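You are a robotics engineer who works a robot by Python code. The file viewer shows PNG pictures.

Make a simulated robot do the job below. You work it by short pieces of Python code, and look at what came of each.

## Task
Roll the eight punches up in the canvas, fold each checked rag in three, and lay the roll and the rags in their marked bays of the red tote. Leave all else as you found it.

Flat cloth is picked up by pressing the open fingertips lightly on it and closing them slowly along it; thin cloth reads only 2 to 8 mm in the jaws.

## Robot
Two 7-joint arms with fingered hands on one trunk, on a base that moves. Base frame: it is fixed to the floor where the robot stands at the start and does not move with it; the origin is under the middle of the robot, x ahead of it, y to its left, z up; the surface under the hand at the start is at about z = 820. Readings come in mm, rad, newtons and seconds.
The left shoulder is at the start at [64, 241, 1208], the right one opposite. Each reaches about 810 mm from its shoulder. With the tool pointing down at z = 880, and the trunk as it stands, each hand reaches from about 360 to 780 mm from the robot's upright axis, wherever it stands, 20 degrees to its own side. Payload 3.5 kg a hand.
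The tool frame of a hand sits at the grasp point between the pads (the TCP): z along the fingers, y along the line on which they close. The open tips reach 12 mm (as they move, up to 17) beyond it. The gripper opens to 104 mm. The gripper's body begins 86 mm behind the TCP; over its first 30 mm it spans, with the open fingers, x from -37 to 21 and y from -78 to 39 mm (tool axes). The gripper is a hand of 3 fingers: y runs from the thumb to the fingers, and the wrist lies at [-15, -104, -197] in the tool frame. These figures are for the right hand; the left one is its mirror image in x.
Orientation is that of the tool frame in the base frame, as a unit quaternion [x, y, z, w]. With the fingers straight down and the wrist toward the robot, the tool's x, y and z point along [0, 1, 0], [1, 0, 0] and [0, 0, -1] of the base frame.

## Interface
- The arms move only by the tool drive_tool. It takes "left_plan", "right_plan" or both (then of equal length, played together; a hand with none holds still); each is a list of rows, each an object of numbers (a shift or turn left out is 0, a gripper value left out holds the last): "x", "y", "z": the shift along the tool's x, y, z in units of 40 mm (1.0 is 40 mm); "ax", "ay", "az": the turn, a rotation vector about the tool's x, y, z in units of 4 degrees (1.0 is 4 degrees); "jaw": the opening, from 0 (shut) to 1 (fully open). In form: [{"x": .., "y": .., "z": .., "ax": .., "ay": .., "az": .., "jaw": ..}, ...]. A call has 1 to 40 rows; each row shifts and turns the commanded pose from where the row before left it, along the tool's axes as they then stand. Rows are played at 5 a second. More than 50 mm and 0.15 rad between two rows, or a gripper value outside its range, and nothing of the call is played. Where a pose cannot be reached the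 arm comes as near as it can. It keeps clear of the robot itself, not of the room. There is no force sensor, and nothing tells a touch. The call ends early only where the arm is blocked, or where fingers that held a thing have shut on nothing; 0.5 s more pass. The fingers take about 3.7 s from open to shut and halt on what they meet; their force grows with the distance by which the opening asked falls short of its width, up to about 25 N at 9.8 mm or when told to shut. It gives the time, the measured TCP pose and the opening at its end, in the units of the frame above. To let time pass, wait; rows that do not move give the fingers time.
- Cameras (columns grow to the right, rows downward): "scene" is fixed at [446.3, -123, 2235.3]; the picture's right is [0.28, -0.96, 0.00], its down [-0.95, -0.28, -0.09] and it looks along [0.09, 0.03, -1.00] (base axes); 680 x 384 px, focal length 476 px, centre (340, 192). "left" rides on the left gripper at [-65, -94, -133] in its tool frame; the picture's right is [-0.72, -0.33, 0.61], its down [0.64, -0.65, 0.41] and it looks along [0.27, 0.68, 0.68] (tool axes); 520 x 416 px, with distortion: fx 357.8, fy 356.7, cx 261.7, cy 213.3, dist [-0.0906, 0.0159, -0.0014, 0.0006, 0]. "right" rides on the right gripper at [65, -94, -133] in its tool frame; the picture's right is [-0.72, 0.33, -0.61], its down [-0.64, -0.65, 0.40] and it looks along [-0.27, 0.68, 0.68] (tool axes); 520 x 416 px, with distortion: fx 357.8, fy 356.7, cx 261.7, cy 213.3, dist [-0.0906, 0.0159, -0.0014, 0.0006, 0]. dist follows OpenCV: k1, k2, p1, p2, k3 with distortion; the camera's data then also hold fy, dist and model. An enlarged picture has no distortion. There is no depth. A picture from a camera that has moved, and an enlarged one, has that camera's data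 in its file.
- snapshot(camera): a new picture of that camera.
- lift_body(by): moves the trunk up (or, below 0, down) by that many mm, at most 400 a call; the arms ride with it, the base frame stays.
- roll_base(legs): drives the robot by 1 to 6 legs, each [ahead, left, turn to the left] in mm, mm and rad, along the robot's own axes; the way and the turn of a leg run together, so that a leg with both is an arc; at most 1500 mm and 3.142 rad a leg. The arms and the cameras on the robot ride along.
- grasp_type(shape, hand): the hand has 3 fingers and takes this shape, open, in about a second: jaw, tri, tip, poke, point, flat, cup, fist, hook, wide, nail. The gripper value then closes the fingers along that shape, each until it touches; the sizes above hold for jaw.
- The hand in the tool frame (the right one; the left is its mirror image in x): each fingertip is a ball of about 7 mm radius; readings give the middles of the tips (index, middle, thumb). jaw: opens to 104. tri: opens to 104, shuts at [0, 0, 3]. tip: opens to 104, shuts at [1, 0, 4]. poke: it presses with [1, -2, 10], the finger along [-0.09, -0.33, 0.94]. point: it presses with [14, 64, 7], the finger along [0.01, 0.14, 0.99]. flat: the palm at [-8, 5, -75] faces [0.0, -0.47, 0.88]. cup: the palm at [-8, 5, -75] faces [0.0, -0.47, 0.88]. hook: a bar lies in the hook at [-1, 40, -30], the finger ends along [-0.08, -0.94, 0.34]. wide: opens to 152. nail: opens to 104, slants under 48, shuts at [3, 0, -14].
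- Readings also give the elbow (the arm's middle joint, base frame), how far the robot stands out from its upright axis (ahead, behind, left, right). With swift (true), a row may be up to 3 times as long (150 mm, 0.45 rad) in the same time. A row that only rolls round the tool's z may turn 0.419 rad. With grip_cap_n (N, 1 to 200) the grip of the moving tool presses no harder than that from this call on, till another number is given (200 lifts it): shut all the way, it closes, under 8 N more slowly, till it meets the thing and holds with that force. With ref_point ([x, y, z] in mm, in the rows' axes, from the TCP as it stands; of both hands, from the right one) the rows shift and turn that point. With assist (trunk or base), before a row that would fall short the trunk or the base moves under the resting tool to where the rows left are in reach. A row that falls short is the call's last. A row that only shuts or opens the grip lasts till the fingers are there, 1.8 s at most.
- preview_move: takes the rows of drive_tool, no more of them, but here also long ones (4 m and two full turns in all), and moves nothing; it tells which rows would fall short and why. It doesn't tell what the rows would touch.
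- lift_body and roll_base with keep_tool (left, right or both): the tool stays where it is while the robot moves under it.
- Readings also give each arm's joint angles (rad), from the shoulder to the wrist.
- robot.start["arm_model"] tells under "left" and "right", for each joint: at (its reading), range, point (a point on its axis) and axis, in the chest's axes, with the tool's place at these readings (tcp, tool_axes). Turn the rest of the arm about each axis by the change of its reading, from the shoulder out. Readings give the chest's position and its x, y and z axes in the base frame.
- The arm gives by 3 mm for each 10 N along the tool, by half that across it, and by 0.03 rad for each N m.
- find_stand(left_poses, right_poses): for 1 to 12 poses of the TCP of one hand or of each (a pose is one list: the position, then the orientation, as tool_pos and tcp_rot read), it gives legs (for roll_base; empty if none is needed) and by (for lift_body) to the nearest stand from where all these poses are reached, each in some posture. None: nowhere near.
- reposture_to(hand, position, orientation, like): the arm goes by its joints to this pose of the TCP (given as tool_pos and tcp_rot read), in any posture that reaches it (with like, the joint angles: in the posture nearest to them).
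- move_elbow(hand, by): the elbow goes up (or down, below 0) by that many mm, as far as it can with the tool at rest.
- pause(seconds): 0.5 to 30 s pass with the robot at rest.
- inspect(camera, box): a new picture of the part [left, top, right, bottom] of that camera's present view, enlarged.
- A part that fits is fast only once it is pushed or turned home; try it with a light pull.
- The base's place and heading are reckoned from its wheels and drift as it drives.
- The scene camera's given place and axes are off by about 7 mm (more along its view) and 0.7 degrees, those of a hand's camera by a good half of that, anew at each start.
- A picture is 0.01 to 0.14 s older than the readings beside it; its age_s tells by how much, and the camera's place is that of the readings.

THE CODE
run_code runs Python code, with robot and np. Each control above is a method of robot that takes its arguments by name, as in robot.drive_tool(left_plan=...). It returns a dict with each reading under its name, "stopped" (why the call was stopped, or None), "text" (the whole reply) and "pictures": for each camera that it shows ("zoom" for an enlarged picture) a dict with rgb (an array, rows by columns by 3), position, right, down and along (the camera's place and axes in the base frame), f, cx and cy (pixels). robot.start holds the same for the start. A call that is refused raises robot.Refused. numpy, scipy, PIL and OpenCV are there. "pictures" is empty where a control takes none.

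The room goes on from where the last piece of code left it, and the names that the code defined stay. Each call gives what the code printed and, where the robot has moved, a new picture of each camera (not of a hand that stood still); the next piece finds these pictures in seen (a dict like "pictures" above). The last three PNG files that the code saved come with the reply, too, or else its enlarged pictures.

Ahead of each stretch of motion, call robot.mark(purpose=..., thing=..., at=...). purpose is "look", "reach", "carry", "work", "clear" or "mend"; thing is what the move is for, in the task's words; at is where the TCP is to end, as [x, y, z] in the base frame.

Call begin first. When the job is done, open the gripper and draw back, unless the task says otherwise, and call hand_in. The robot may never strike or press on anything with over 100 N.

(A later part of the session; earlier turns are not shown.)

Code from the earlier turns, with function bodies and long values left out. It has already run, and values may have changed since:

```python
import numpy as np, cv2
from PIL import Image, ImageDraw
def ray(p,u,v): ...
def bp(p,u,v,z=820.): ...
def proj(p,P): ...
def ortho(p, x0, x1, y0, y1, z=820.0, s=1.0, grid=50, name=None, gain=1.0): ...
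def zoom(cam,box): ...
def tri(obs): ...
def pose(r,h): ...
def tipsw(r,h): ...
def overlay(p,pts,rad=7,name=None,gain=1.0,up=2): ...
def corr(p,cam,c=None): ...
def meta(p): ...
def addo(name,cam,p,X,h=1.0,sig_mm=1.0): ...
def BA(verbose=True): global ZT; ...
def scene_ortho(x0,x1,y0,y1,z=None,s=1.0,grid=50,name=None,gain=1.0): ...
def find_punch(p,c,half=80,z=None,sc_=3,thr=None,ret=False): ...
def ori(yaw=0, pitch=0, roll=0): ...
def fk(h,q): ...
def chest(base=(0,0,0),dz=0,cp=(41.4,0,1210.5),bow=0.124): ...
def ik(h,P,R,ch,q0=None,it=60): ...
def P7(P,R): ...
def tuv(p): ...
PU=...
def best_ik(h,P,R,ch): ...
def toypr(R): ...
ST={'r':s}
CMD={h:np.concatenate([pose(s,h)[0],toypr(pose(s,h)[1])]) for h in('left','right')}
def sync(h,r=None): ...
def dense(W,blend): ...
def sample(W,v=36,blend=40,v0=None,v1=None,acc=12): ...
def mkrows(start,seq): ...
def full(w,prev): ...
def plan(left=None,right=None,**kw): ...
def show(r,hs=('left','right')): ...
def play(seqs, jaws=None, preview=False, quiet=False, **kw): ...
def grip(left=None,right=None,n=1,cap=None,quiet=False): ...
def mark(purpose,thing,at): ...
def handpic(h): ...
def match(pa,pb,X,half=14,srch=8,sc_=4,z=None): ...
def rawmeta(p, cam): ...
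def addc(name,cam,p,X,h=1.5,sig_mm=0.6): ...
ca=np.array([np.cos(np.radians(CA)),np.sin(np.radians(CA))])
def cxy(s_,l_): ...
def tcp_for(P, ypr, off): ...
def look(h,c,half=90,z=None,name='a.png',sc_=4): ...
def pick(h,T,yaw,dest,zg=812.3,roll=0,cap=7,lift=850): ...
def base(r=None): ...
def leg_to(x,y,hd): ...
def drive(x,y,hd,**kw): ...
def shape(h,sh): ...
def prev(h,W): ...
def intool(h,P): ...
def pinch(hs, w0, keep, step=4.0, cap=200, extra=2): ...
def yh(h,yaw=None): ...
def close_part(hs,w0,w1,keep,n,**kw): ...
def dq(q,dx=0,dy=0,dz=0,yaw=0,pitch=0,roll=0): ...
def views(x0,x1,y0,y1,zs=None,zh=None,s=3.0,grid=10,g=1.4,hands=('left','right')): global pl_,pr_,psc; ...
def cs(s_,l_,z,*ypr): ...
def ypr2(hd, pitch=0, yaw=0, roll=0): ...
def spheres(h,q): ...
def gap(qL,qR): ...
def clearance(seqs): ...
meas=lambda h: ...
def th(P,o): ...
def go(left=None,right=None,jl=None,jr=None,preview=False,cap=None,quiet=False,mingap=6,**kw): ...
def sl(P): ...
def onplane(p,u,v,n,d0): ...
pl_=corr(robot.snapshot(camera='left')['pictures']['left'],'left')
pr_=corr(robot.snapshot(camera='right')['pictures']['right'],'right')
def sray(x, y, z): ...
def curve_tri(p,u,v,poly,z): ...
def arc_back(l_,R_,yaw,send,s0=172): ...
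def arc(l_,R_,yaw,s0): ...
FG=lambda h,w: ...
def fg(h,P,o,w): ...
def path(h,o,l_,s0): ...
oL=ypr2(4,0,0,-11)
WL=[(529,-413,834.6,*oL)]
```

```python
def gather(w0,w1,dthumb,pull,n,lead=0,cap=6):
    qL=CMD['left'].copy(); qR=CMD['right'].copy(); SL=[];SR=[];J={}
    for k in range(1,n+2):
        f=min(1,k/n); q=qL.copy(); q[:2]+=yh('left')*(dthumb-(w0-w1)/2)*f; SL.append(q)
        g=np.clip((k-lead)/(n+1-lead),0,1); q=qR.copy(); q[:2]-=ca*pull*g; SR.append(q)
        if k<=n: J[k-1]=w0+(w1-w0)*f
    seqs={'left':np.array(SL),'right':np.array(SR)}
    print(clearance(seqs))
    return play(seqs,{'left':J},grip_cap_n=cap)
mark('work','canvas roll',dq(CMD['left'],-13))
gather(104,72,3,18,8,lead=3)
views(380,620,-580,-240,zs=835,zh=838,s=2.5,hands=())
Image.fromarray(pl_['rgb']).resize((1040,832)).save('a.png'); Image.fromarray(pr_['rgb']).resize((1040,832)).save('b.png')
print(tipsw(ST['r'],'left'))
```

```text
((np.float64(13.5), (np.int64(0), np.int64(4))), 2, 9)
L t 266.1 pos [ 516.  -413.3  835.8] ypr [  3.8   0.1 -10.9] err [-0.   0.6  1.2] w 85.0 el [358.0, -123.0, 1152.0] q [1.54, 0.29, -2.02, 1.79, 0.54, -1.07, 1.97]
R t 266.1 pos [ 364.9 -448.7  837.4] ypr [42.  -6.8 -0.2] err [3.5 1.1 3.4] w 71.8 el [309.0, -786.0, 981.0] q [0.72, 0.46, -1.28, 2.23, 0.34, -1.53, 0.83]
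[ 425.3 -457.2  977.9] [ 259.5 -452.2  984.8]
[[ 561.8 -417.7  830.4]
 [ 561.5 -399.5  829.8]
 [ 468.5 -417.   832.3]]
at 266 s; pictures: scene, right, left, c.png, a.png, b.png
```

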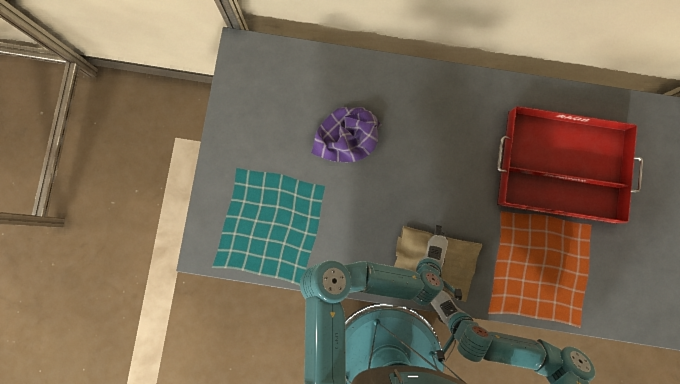

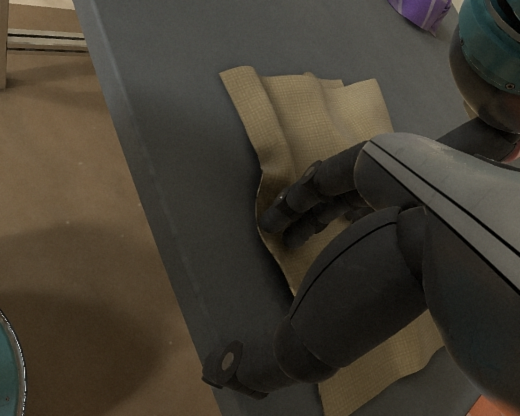

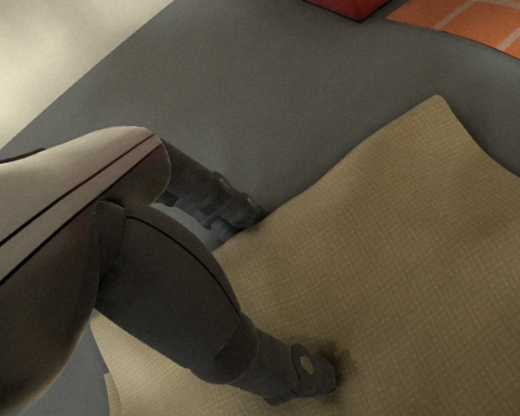

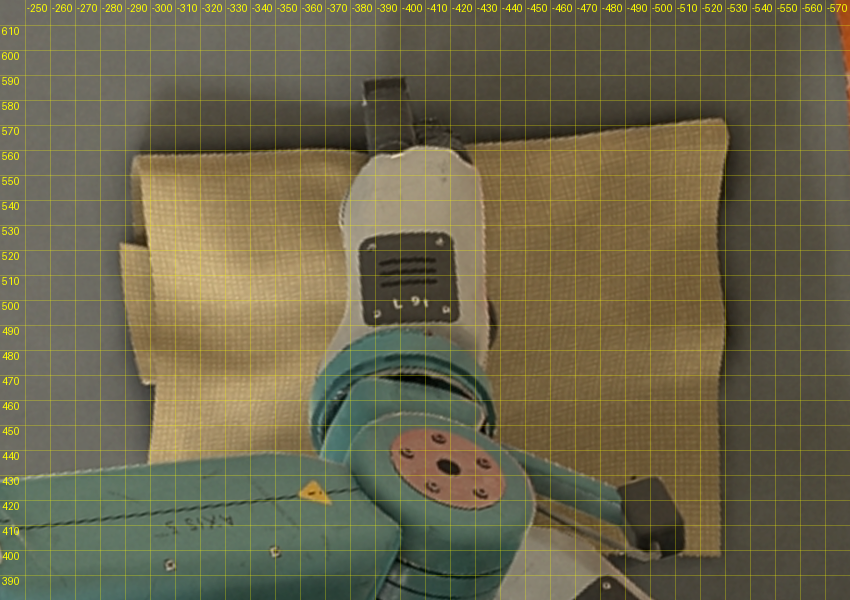

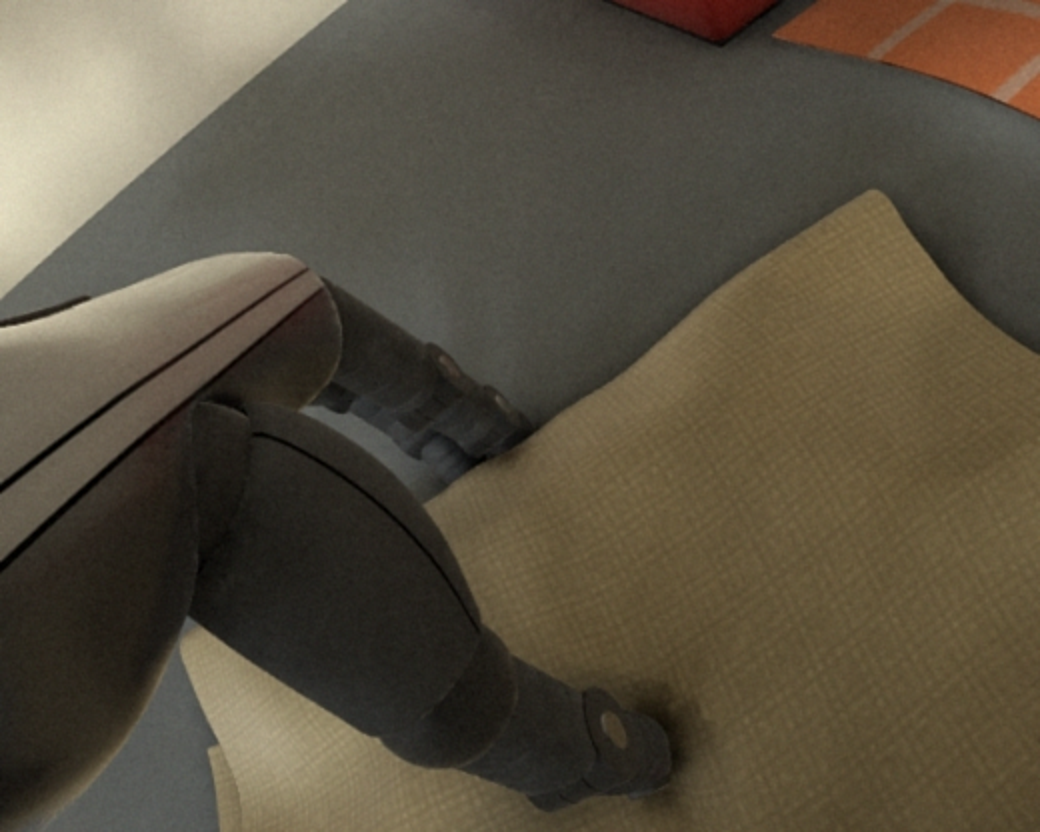

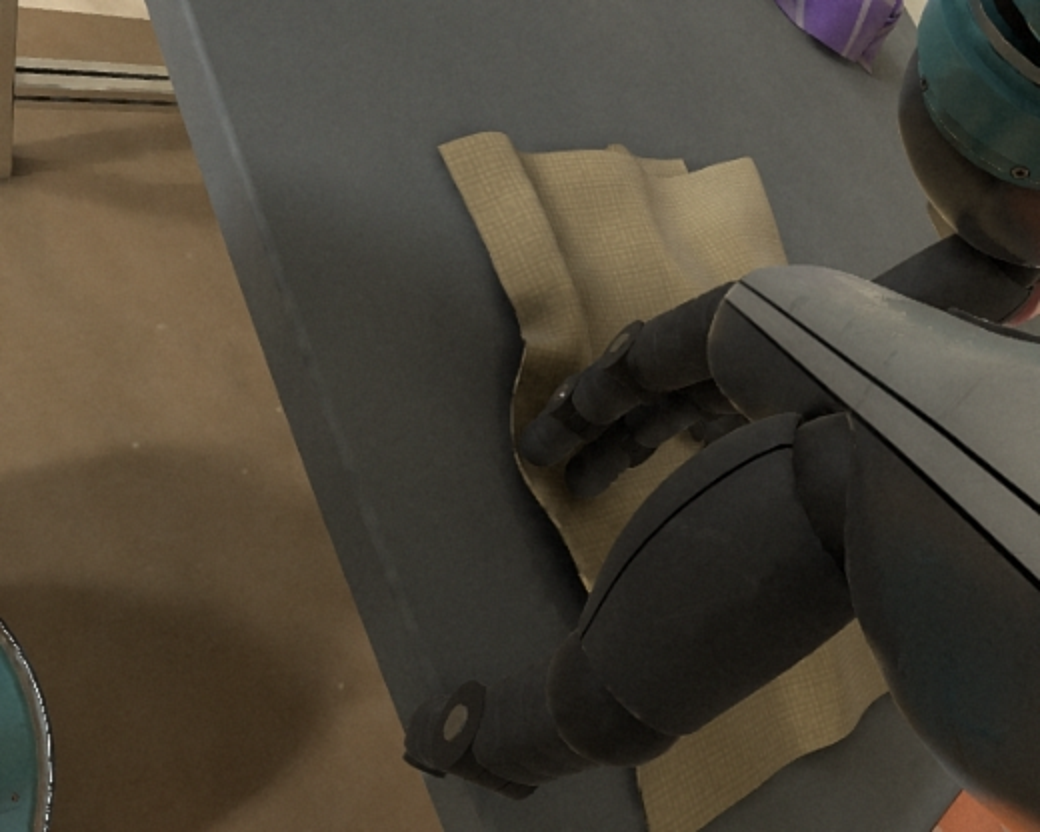

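```python
r=robot.snapshot(camera='left'); print({k:r[k] for k in r if k in('time_s','left_gripper_width','left_fingertips','left_tool_pos','right_tool_pos','right_fingertips')})
views(380,620,-580,-240,zs=835,zh=838,s=2.5,hands=())
Image.fromarray(pl_['rgb']).resize((1040,832)).save('a.png')
```

```text
{}
[ 425.3 -457.2  977.9] [ 259.5 -452.2  984.8]
at 266 s; pictures: c.png, a.png
```

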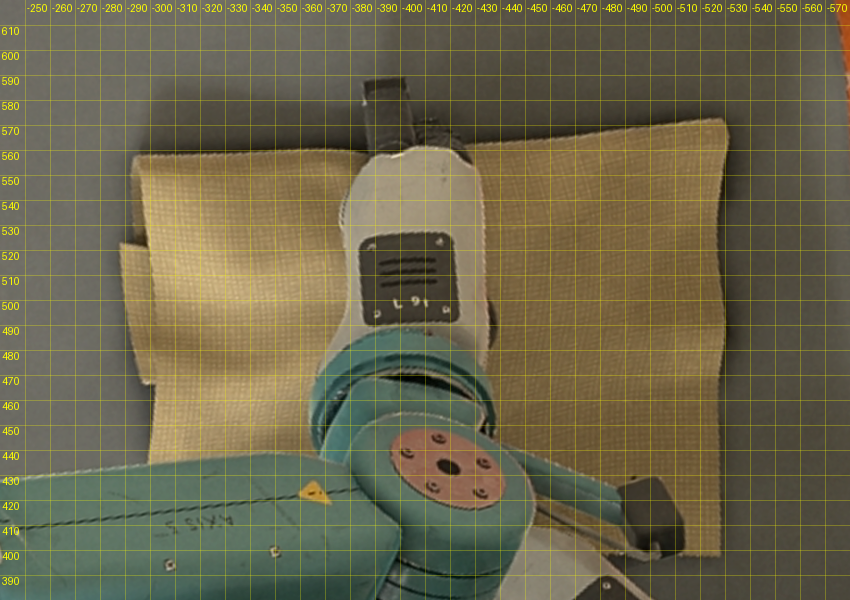

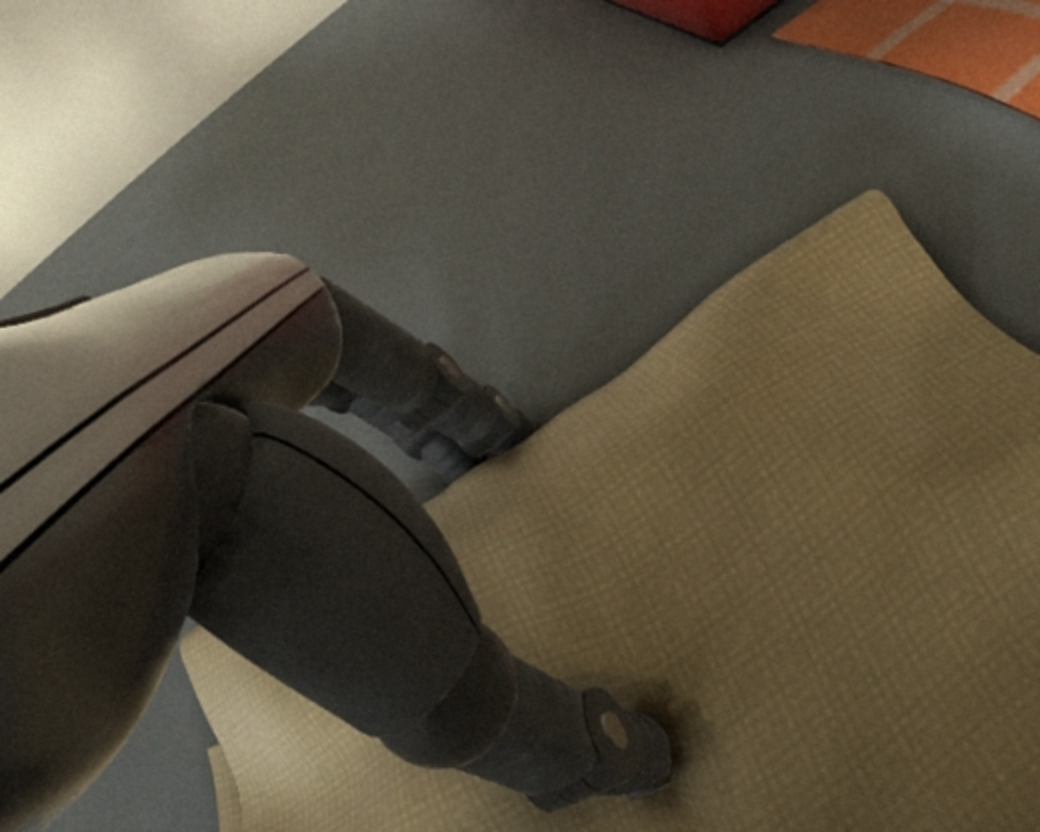

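```python
qL=CMD['left'].copy(); qR=CMD['right'].copy()
PR=qR[:3]+ori(*qR[3:]).apply(FG('right',72)); print(PR)
n=11; SL=[];SR=[];J={}
for k in range(1,n+2):
    f=min(1,k/n); fz=min(1,k/7); g=np.clip((k-2)/(n-2),0,1)
    q=qL.copy(); q[:2]-=yh('left')*11*g; q[2]+=13*fz; SL.append(q)
    SR.append(np.array(fg('right',PR+np.array([*(ca*3*f),0.8*f]),(42,-8+8*min(1,k/6),0),72)))
    if k<=n: J[k-1]=68+(46-68)*g
seqs={'left':np.array(SL),'right':np.array(SR)}
print(clearance(seqs)); play(seqs,{'left':J},preview=True)
play(seqs,{'left':J},grip_cap_n=14)
views(380,620,-580,-240,zs=835,zh=838,s=2.5,hands=())
Image.fromarray(pl_['rgb']).resize((1040,832)).save('a.png'); Image.fromarray(pr_['rgb']).resize((1040,832)).save('b.png')
print(tipsw(ST['r'],'left'))
```

```text
[ 394.3 -423.5  824.5]
((np.float64(23.0), (np.int64(0), np.int64(4))), 0, 12)
12 rows; every row is in reach
left fingertips at the last pose, as now bent (base frame): [[552.0, -419.0, 843.0], [551.0, -402.0, 842.0], [458.0, -419.0, 845.0]]
right fingertips at the last pose, as now bent (base frame): [[392.0, -418.0, 825.0], [405.0, -429.0, 825.0], [331.0, -480.0, 826.0]]
L t 269.1 pos [ 506.  -414.6  849.1] ypr [  3.9   0.3 -10.9] err [0.9 0.1 1.5] w 46.4 el [357.9, -119.0, 1158.0] q [1.56, 0.3, -2.0, 1.86, 0.55, -1.12, 1.98]
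R t 269.1 pos [ 363.5 -450.2  831.3] ypr [42.1  0.5  0.1] err [-0.2 -0.1  2.5] w 70.8 el [290.0, -808.0, 977.0] q [0.65, 0.53, -1.32, 2.28, 0.17, -1.4, 0.86]
[ 415.  -458.5  990.9] [ 245.1 -466.4  967.6]
[[ 536.8 -418.4  846.5]
 [ 536.  -403.1  842.5]
 [ 475.3 -417.4  846.1]]
at 269 s; pictures: scene, right, left, c.png, a.png, b.png
```

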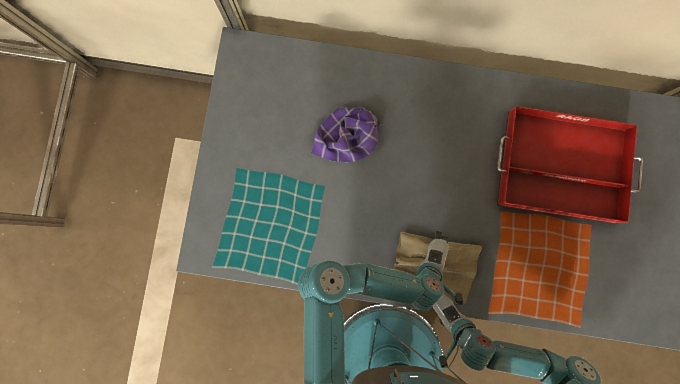

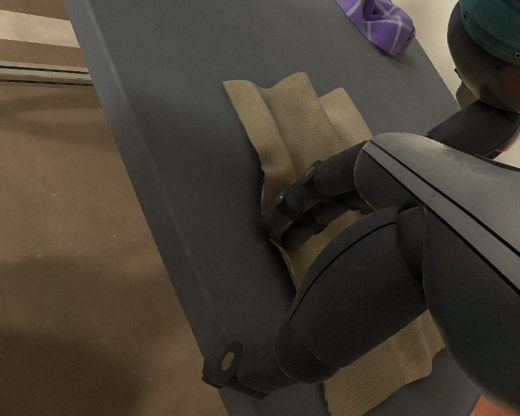

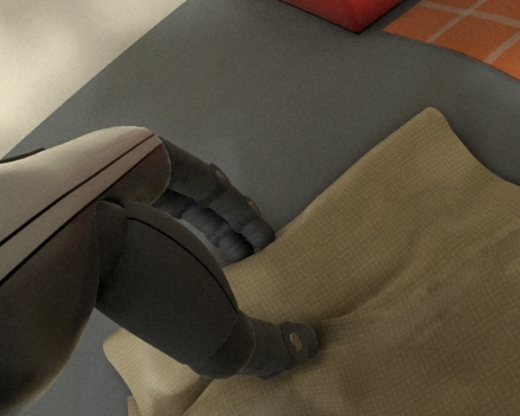

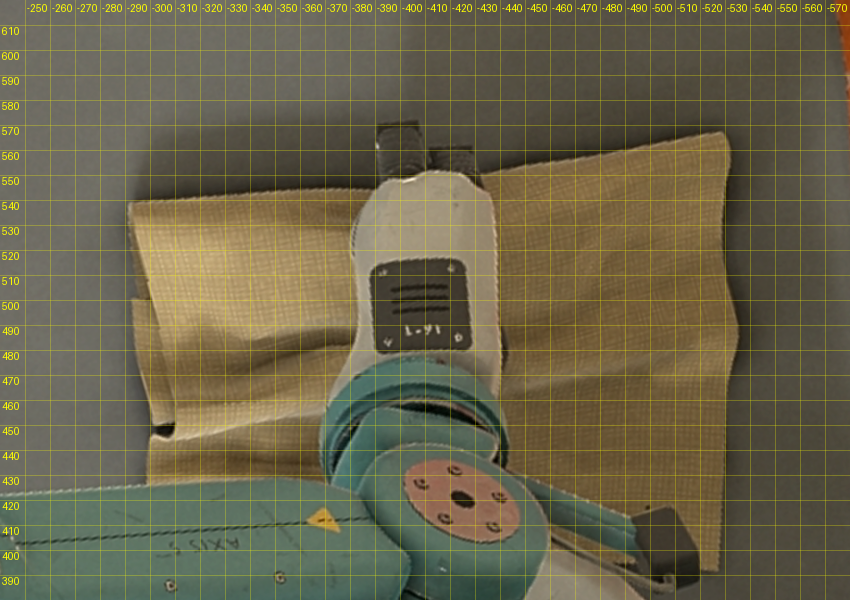

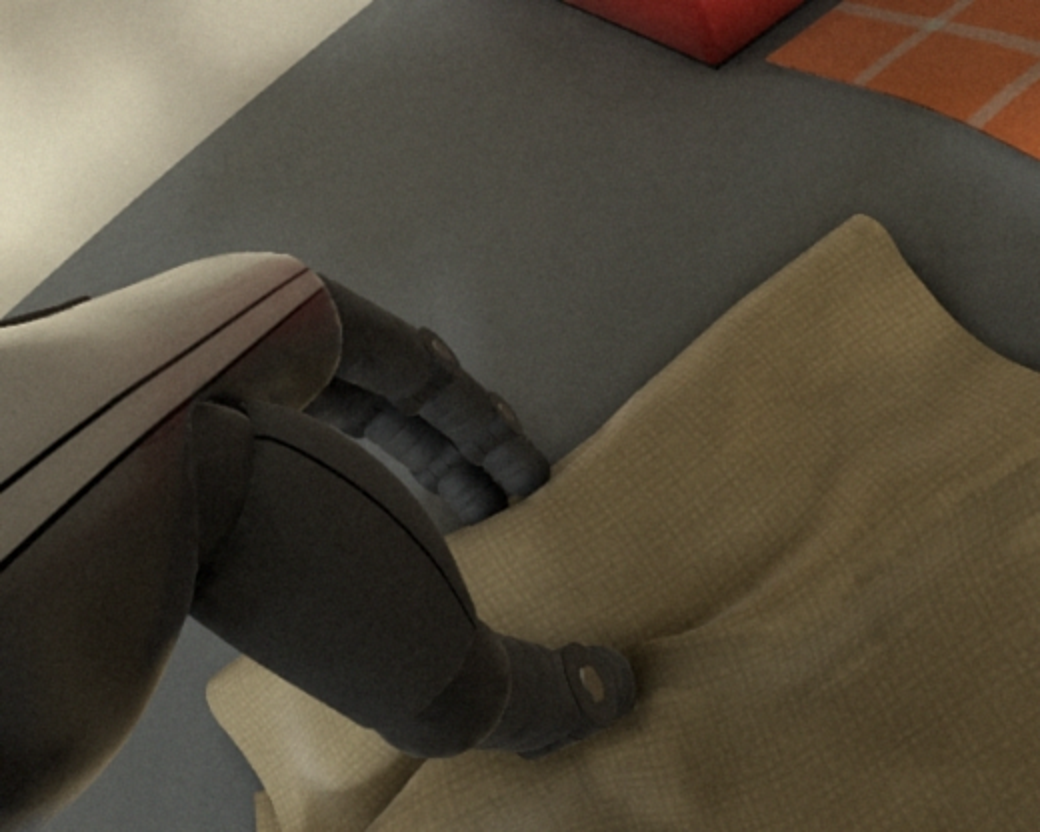

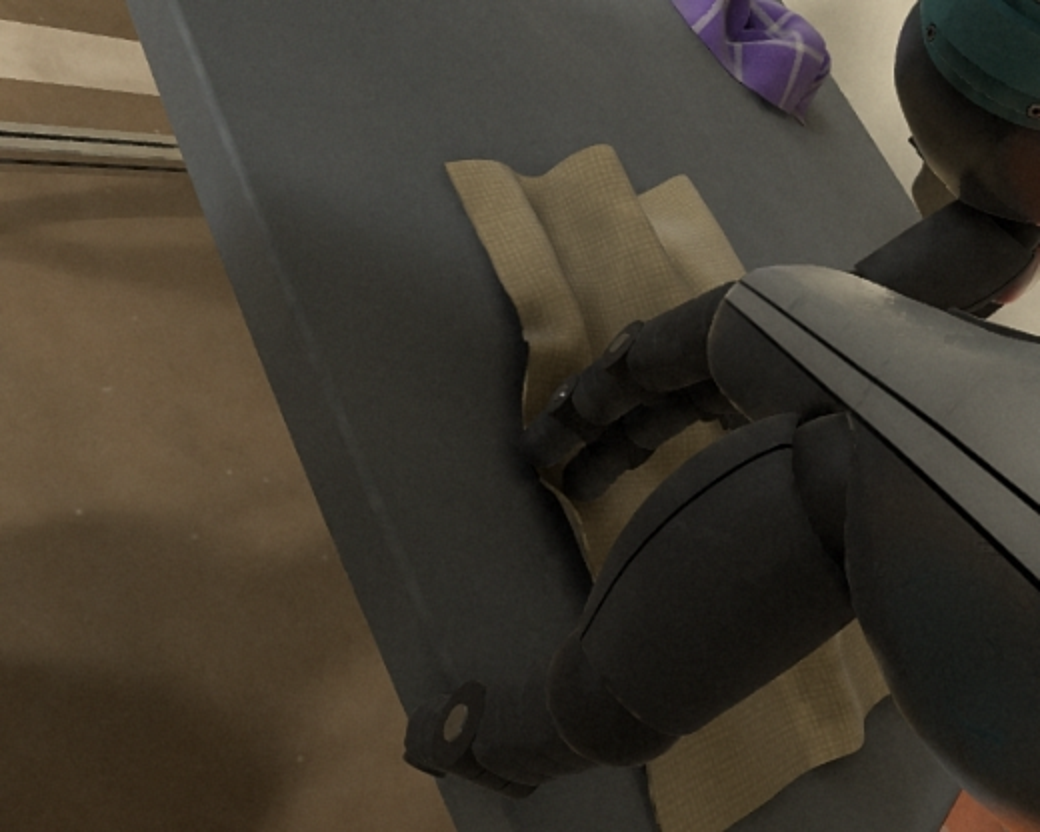

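```python
print(PU)
z1=zoom('left',[90,180,390,416]); z2=zoom('right',[210,50,400,200])
for z_,n_ in((z1,'a.png'),(z2,'b.png')):
    Image.fromarray(np.clip(z_['rgb']*1.6,0,255).astype(np.uint8)).resize((1040,834),Image.LANCZOS).save(n_)
scene_ortho(400,590,-400,-270,z=835,s=5,grid=10,name='c.png',gain=1.3);
```

```text
{1: (860, 245, -6.6), 2: (657, 232, 12.6), 3: (715, 155, 7.6), 4: (706, 72.5, 184.7), 5: (638, -38, -85), 6: (827, -215, 179), 7: (741, -312, -78.4), 8: (404, -130, 5.5)}
at 269 s; pictures: a.png, b.png, c.png
```

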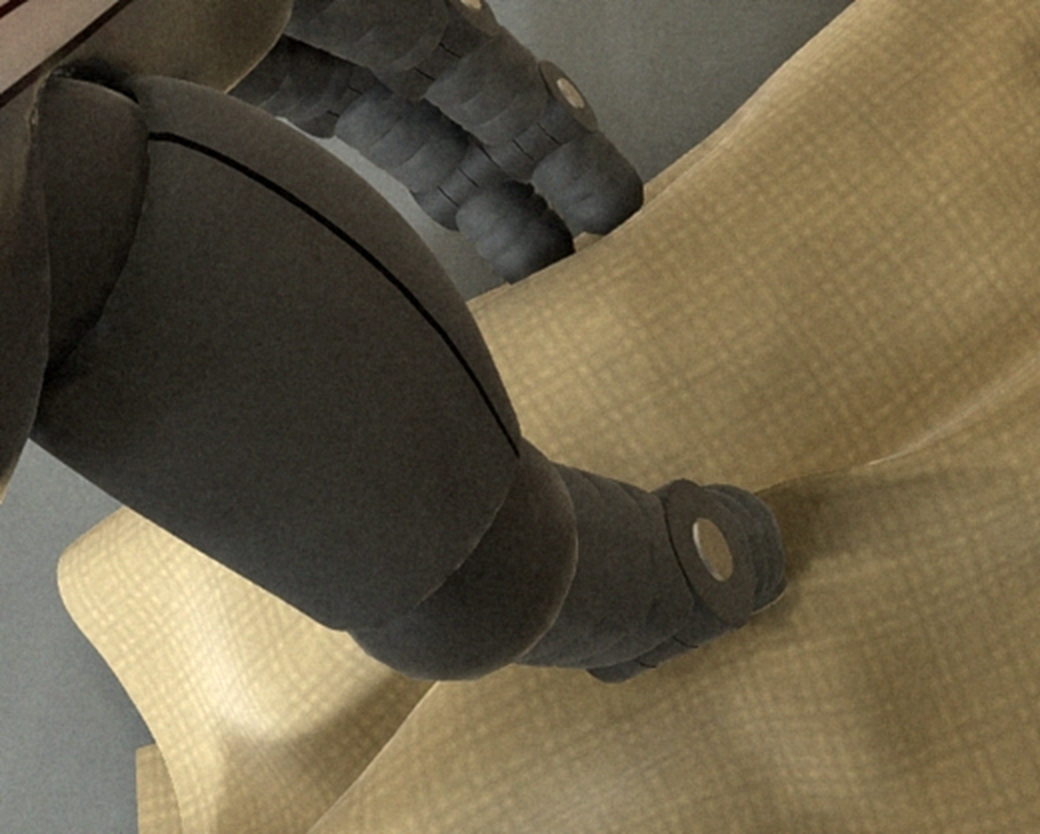

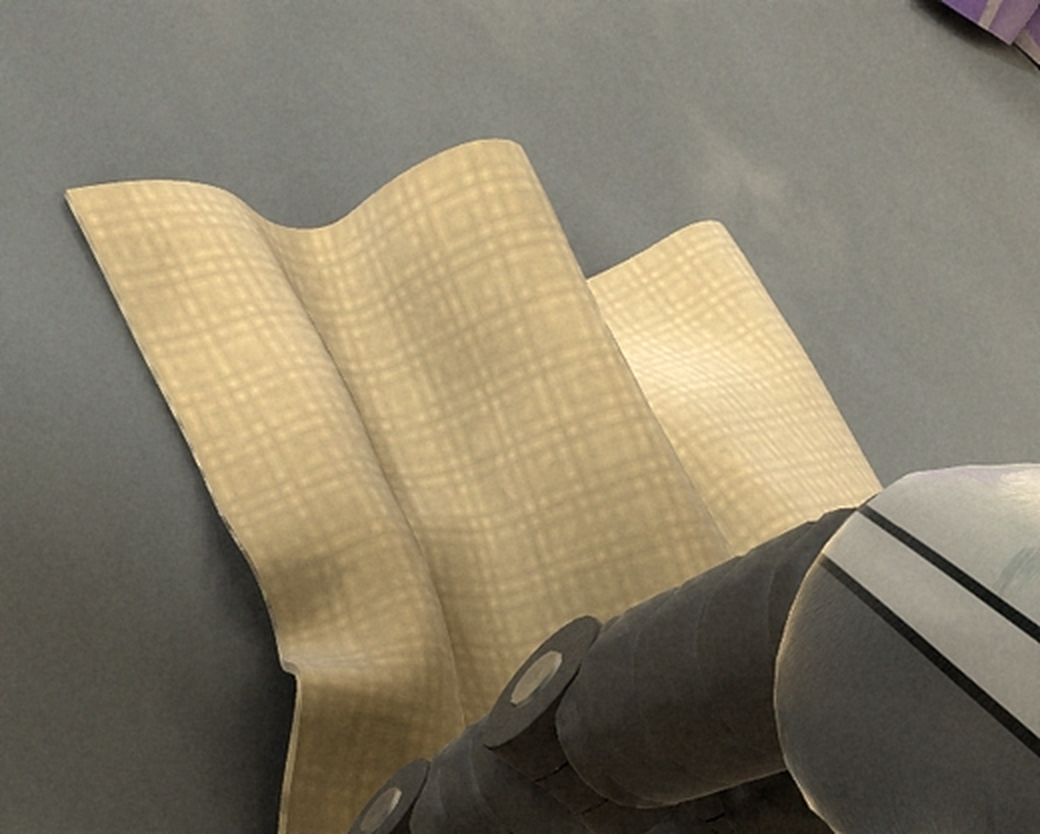

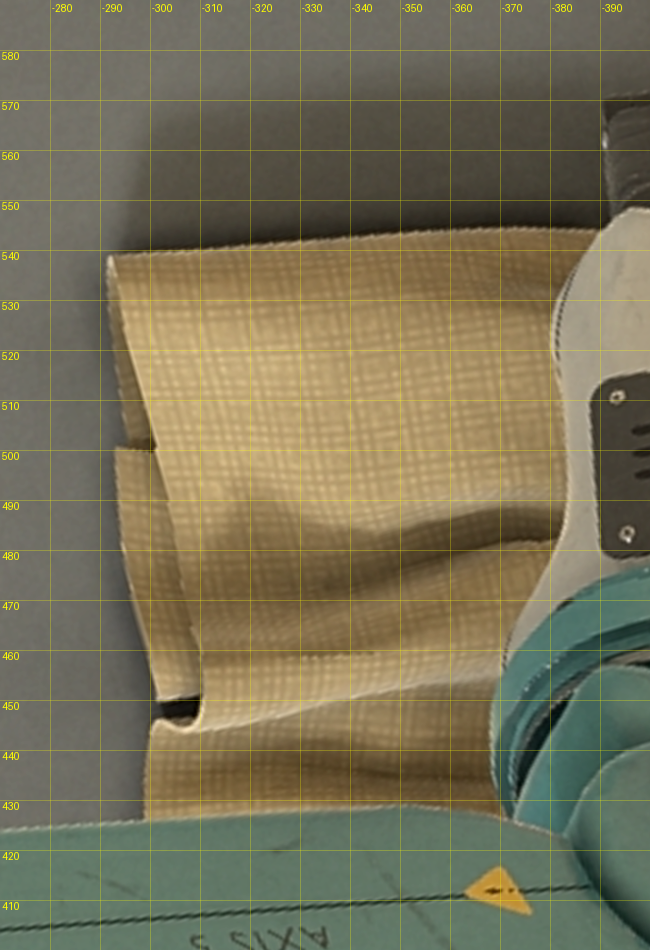

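```python
oL=ypr2(7,0,-6,-6); oR=ypr2(7,0,6,6)
qL=CMD['left'].copy(); qR=CMD['right'].copy()
HL=np.array([495,-322,880,*oL]); HR=np.array([517,-510,880,*oR])
print(gap(HL,HR))
WL=[dq(qL,0,4,22),(500,-350,885,*ypr2(6,0,-4,-9)),HL]
WR=[dq(qR,0,-3,20),(420,-520,880,*ypr2(7,0,22,4)),HR]
seqs=plan(WL,WR,v=28,blend=18); print(clearance(seqs))
mark('reach','canvas roll',HL)
go(WL,WR,jl={2:104},jr={2:104},v=28,blend=18)
views(370,610,-580,-240,zs=832,zh=832,s=2.5)
```

```text
(np.float64(66.1), (np.int64(0), np.int64(0)))
((np.float64(26.5), (np.int64(0), np.int64(4))), 1, 10)
L t 271.6 pos [ 496.  -321.8  880.7] ypr [ 0.8  0.7 -6.1] err [1.  0.2 0.7] w 98.2 el [326.0, -46.0, 1201.0] q [1.71, 0.57, -2.08, 2.06, 0.58, -1.06, 1.83]
R t 271.6 pos [ 517.2 -510.5  880. ] ypr [13.   0.9  6. ] err [ 0.2 -0.5  0. ] w 98.8 el [321.0, -824.0, 1012.0] q [0.78, 0.6, -1.0, 2.08, 0.38, -1.43, 1.05]
[ 402.  -372.6 1018.2] [ 408.  -481.9 1021.7]
at 272 s; pictures: scene, right, left, c.png, a.png, b.png
```

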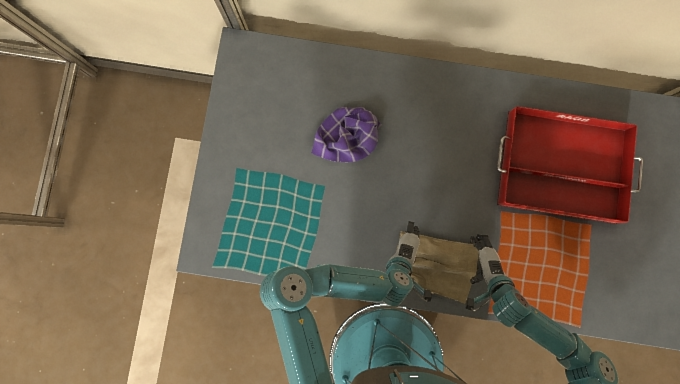

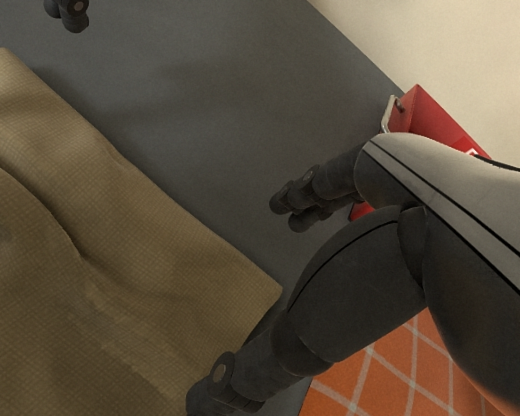

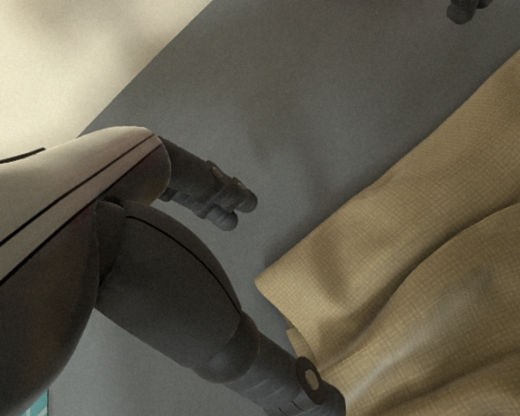

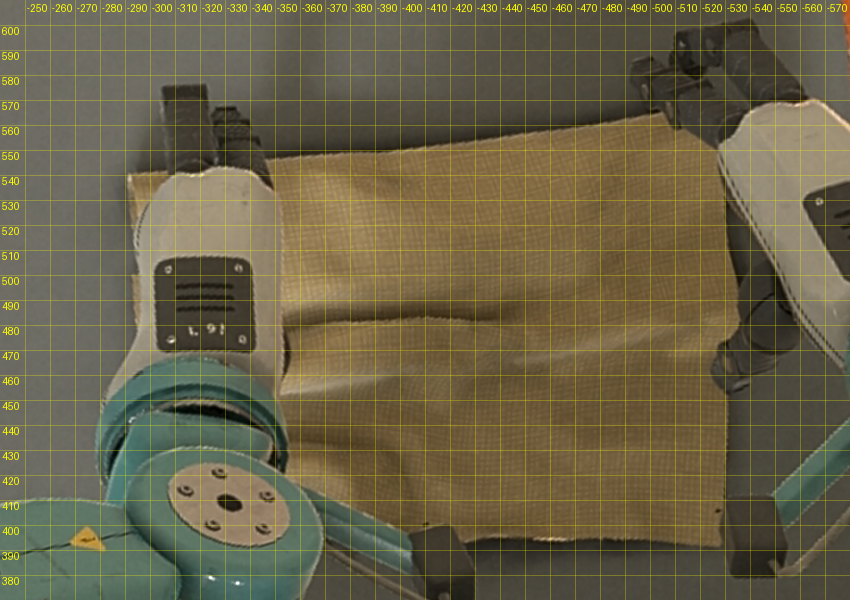

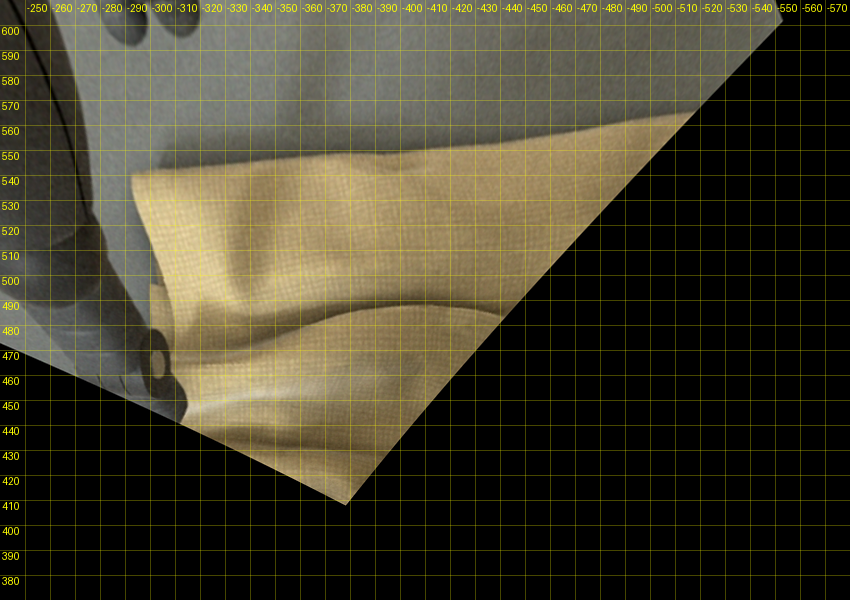

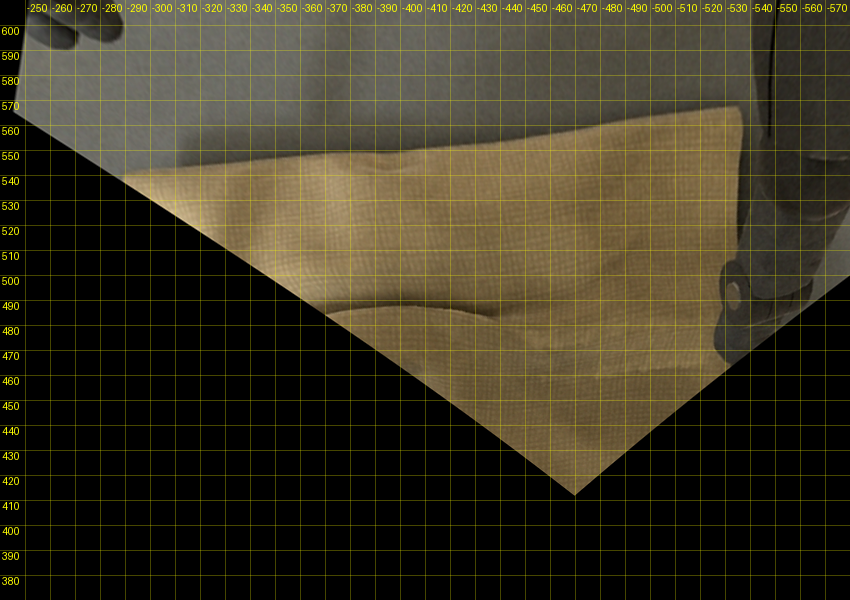

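```python
def orth_gray(p,x0,x1,y0,y1,z,s):
    H=int((x1-x0)*s); W=int((y1-y0)*s)
    X=x1-(np.arange(H)+.5)/s; Y=y1-(np.arange(W)+.5)/s
    XX,YY=np.meshgrid(X,Y,indexing='ij')
    uv=proj(p,np.stack([XX.ravel(),YY.ravel(),np.full(XX.size,z)],1)).astype(np.float32)
    g=p['rgb'].astype(np.float32).mean(2)
    return cv2.remap(g,uv[:,0].reshape(H,W),uv[:,1].reshape(H,W),cv2.INTER_LINEAR,borderValue=np.nan)
def depthmap(pa,pb,x0,x1,y0,y1,zs,s=2.5,win=5,hp=2.5):
    C=[]
    for z in zs:
        A=orth_gray(pa,x0,x1,y0,y1,z,s); B=orth_gray(pb,x0,x1,y0,y1,z,s)
        ok=np.isfinite(A)&np.isfinite(B); A=np.nan_to_num(A); B=np.nan_to_num(B)
        G=lambda I,sg: cv2.GaussianBlur(I,(0,0),sg*s)
        A=(G(A,.35)-G(A,hp))*ok; B=(G(B,.35)-G(B,hp))*ok
        c=G(A*B,win)/np.sqrt(G(A*A,win)*G(B*B,win)+1e-6); c[~ok]=-1; C.append(c)
    C=np.array(C); return np.array(zs)[C.argmax(0)],C.max(0)
def zbox(h,pc,x0,x1,y0,y1,z):
    uv=proj(pc,[[x,y,z] for x in np.linspace(x0,x1,4) for y in np.linspace(y0,y1,4)]); uv=uv[uv[:,0]>-9000]
    b=[max(0,uv[:,0].min()),max(0,uv[:,1].min()),min(520,uv[:,0].max()),min(416,uv[:,1].max())]
    return corr(zoom(h,b),h)
x0,x1,y0,y1=450,570,-490,-330
za=zbox('left',pl_,x0,x1,y0,y1,835); zb=zbox('right',pr_,x0,x1,y0,y1,835)
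Z,Cf=depthmap(za,zb,x0,x1,y0,y1,np.arange(818,856,0.5),s=2.5,win=3.5)
im=cv2.applyColorMap(np.clip((Z-820)/32*255,0,255).astype(np.uint8),cv2.COLORMAP_JET)[:,:,::-1].copy(); im[Cf<0.35]=0
Image.fromarray(im).resize((800,600)).save('c.png')
for y in(-380,-395,-410,-425,-440):
    j=int((y1-y)*2.5); print(y,[(x,round(float(Z[int((x1-x)*2.5),j]-820.4))) for x in range(475,555,5) if Cf[int((x1-x)*2.5),j]>0.35])
```

```text
-380 [(475, 27), (480, 26), (485, 24), (490, 19), (495, 11), (500, 25), (505, 24), (510, 23), (515, 25), (520, 25), (525, 35), (530, 35), (535, 35), (540, 32), (545, 12), (550, 5)]
-395 [(475, 35), (480, 30), (485, 24), (490, 16), (495, 7), (500, -2), (505, 26), (510, 26), (515, 26), (520, 26), (525, 2), (535, 17), (540, 16), (545, 13), (550, 10)]
-410 [(475, 24), (480, 22), (485, 21), (490, 19), (495, 15), (500, 24), (505, 26), (510, 26), (515, 27), (520, 27), (525, 35), (530, 35), (535, 33), (540, 30), (545, 25), (550, 19)]
-425 [(475, 21), (480, 21), (485, 21), (490, 18), (495, 17), (500, 23), (505, 26), (510, 27), (515, 27), (520, 14), (525, 35), (530, 35), (535, 35), (540, 34), (545, 25), (550, 21)]
-440 [(475, 23), (480, 20), (485, 16), (490, 16), (495, 9), (505, 24), (510, 26), (515, 26), (520, 25), (525, 35), (530, 35), (535, 31), (540, 29), (545, 25), (550, 23)]
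at 272 s; pictures: c.png
```

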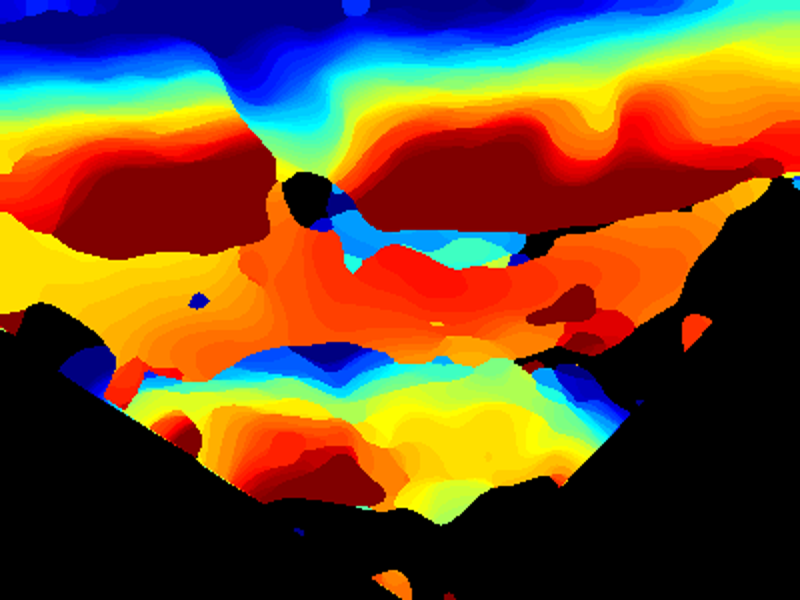

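```python
oL=ypr2(7,0,-4,-4); oR=ypr2(7,0,4,4)
GL=np.array([494,-322,831.5,*oL]); GR=np.array([515.5,-509,831,*oR])
mark('reach','canvas roll',GL)
go([GL],[GR],v=14)
print(tipsw(ST['r'],'left'),tipsw(ST['r'],'right'))
n=9
seqs={h:np.array([dq(CMD[h],0,0,0.8*min(1,k/4)) for k in range(1,n+1)]) for h in('left','right')}
J={k:104-(104-58)*(k+1)/n for k in range(n)}
play(seqs,{'left':J,'right':J},grip_cap_n=18)
views(370,610,-580,-240,zs=832,zh=832,s=2.5,hands=())
Image.fromarray(pl_['rgb']).resize((1040,832)).save('a.png'); Image.fromarray(pr_['rgb']).resize((1040,832)).save('b.png')
print(tipsw(ST['r'],'left'),tipsw(ST['r'],'right'))
```

```text
L t 272.9 pos [ 495.2 -321.7  832.9] ypr [ 2.8  0.1 -4.1] err [1.2 0.3 1.4] w 98.2 el [334.0, -63.0, 1171.0] q [1.61, 0.5, -2.12, 1.97, 0.5, -1.08, 1.89]
R t 272.9 pos [ 516.2 -509.4  831.8] ypr [11.2  0.6  4.1] err [ 0.7 -0.4  0.8] w 98.8 el [311.0, -816.0, 996.0] q [0.73, 0.56, -1.07, 1.98, 0.26, -1.36, 1.09]
[[ 553.  -325.7  830.9]
 [ 553.8 -307.7  828.2]
 [ 434.6 -325.   831.7]] [[ 573.2 -491.1  830.4]
 [ 576.  -508.   827.3]
 [ 457.8 -519.5  829.3]]
L t 278.2 pos [ 494.4 -321.7  833. ] ypr [ 2.8  0.1 -4.1] err [0.4 0.3 0.7] w 31.6 el [334.0, -63.0, 1171.0] q [1.61, 0.5, -2.12, 1.97, 0.5, -1.08, 1.89]
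R t 278.2 pos [ 515.6 -509.7  832.7] ypr [11.3  0.6  4.1] err [ 0.1 -0.7  0.9] w 56.0 el [311.0, -816.0, 997.0] q [0.73, 0.56, -1.07, 1.99, 0.27, -1.37, 1.09]
[ 404.2 -380.5  969.8] [ 407.5 -472.9  972.9]
[[ 517.8 -326.4  829.7]
 [ 518.7 -309.8  829. ]
 [ 473.6 -323.4  830.2]] [[ 547.1 -497.6  830.6]
 [ 553.9 -512.5  828.2]
 [ 481.2 -516.   829.1]]
at 278 s; pictures: scene, right, left, c.png, a.png, b.png
```

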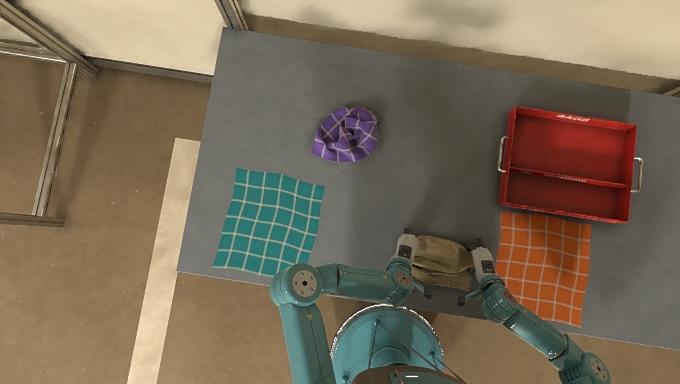

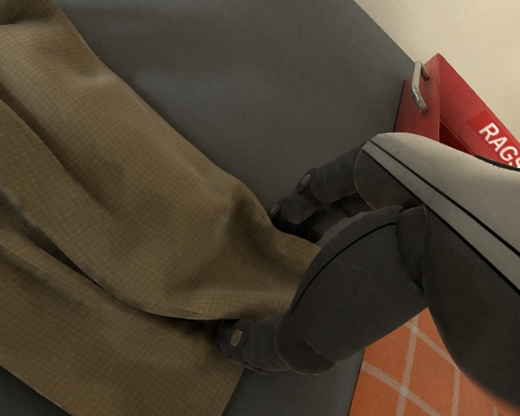

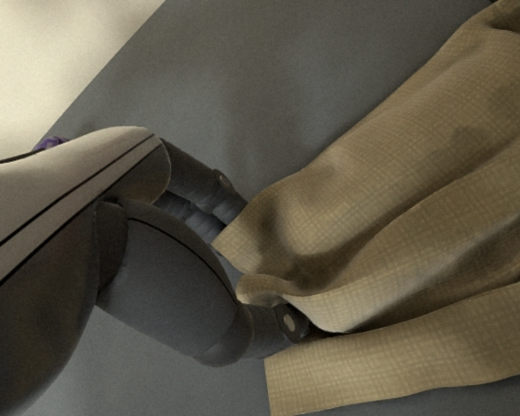

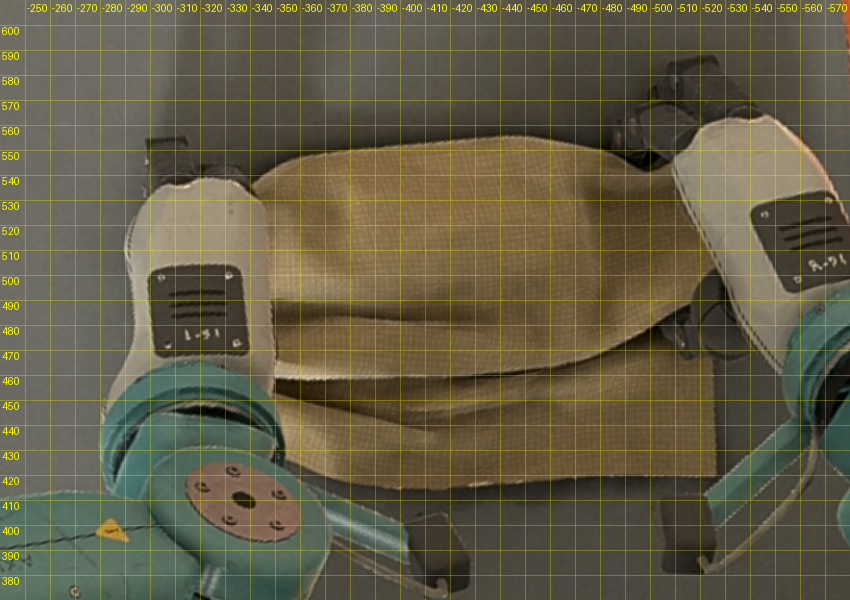

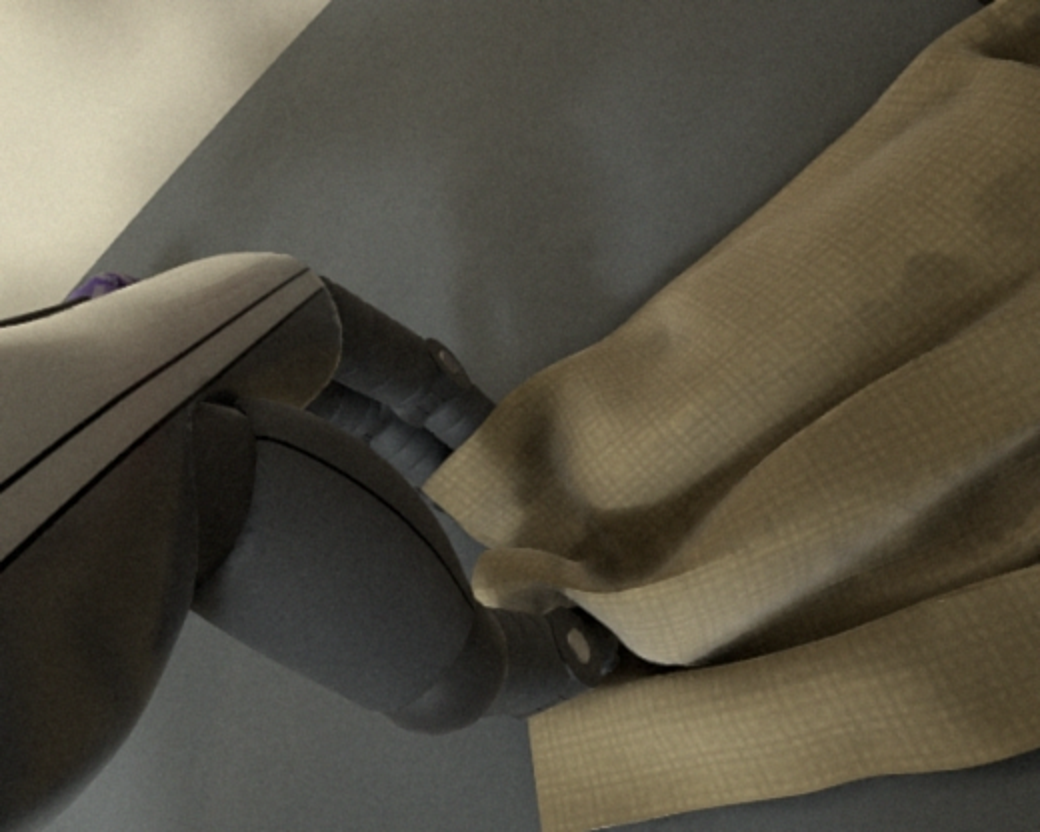

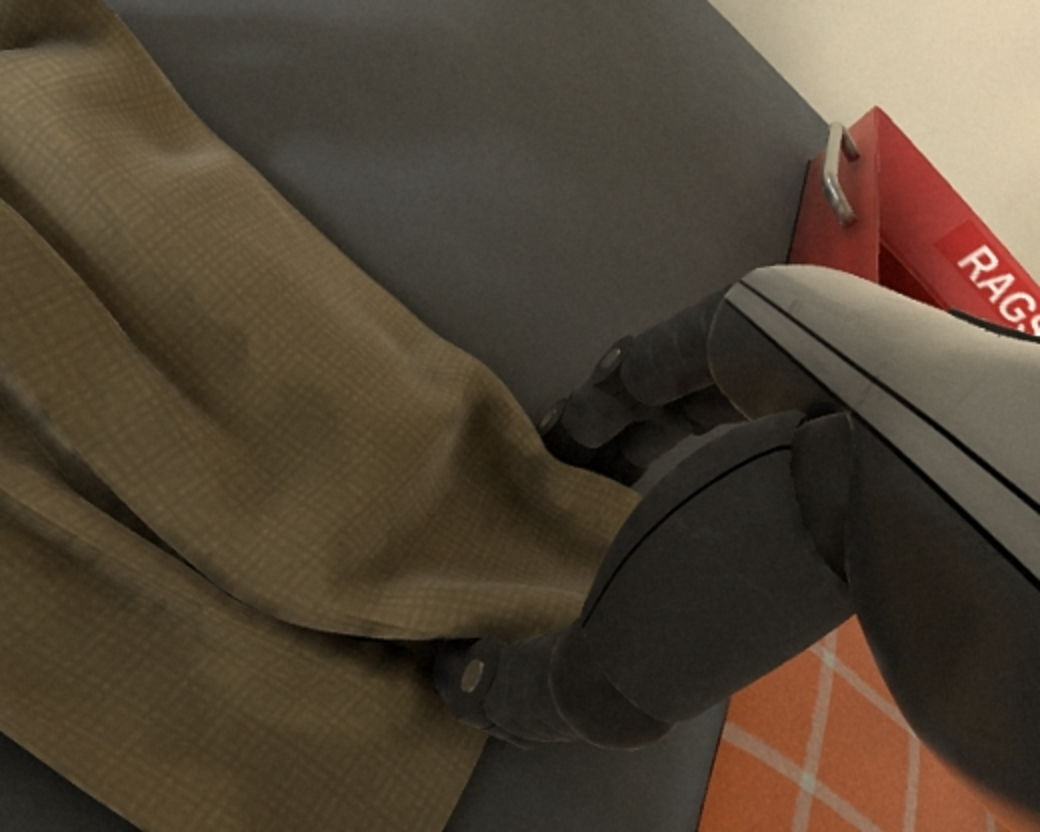

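```python
print('tail edge L',bp(pl_,265,358,822),bp(pl_,271,414,822))
print('front corner L',[np.round(bp(pl_,212,244,z),1) for z in(830,840,850)])
print('S edge L',[np.round(bp(pl_,237,293,z),1) for z in(830,840,850)])
print('tail edge R',bp(pr_,244,369,822),bp(pr_,222,414,822))
z1=zoom('left',[170,170,380,370]); z2=zoom('right',[180,170,400,400])
for z_,n_ in((z1,'a.png'),(z2,'b.png')):
    Image.fromarray(np.clip(z_['rgb']*1.8,0,255).astype(np.uint8)).resize((1040,834),Image.LANCZOS).save(n_)
```

```text
tail edge L [ 469.4 -299.8  822. ] [ 445.5 -294.   822. ]
front corner L [array([ 544. , -293.4,  830. ]), array([ 534. , -299.7,  840. ]), array([ 524. , -305.9,  850. ])]
S edge L [array([ 504.1, -300.2,  830. ]), array([ 497. , -305.9,  840. ]), array([ 489.8, -311.7,  850. ])]
tail edge R [ 482.7 -530.7  822. ] [ 460.6 -532.9  822. ]
at 279 s; pictures: a.png, b.png
```

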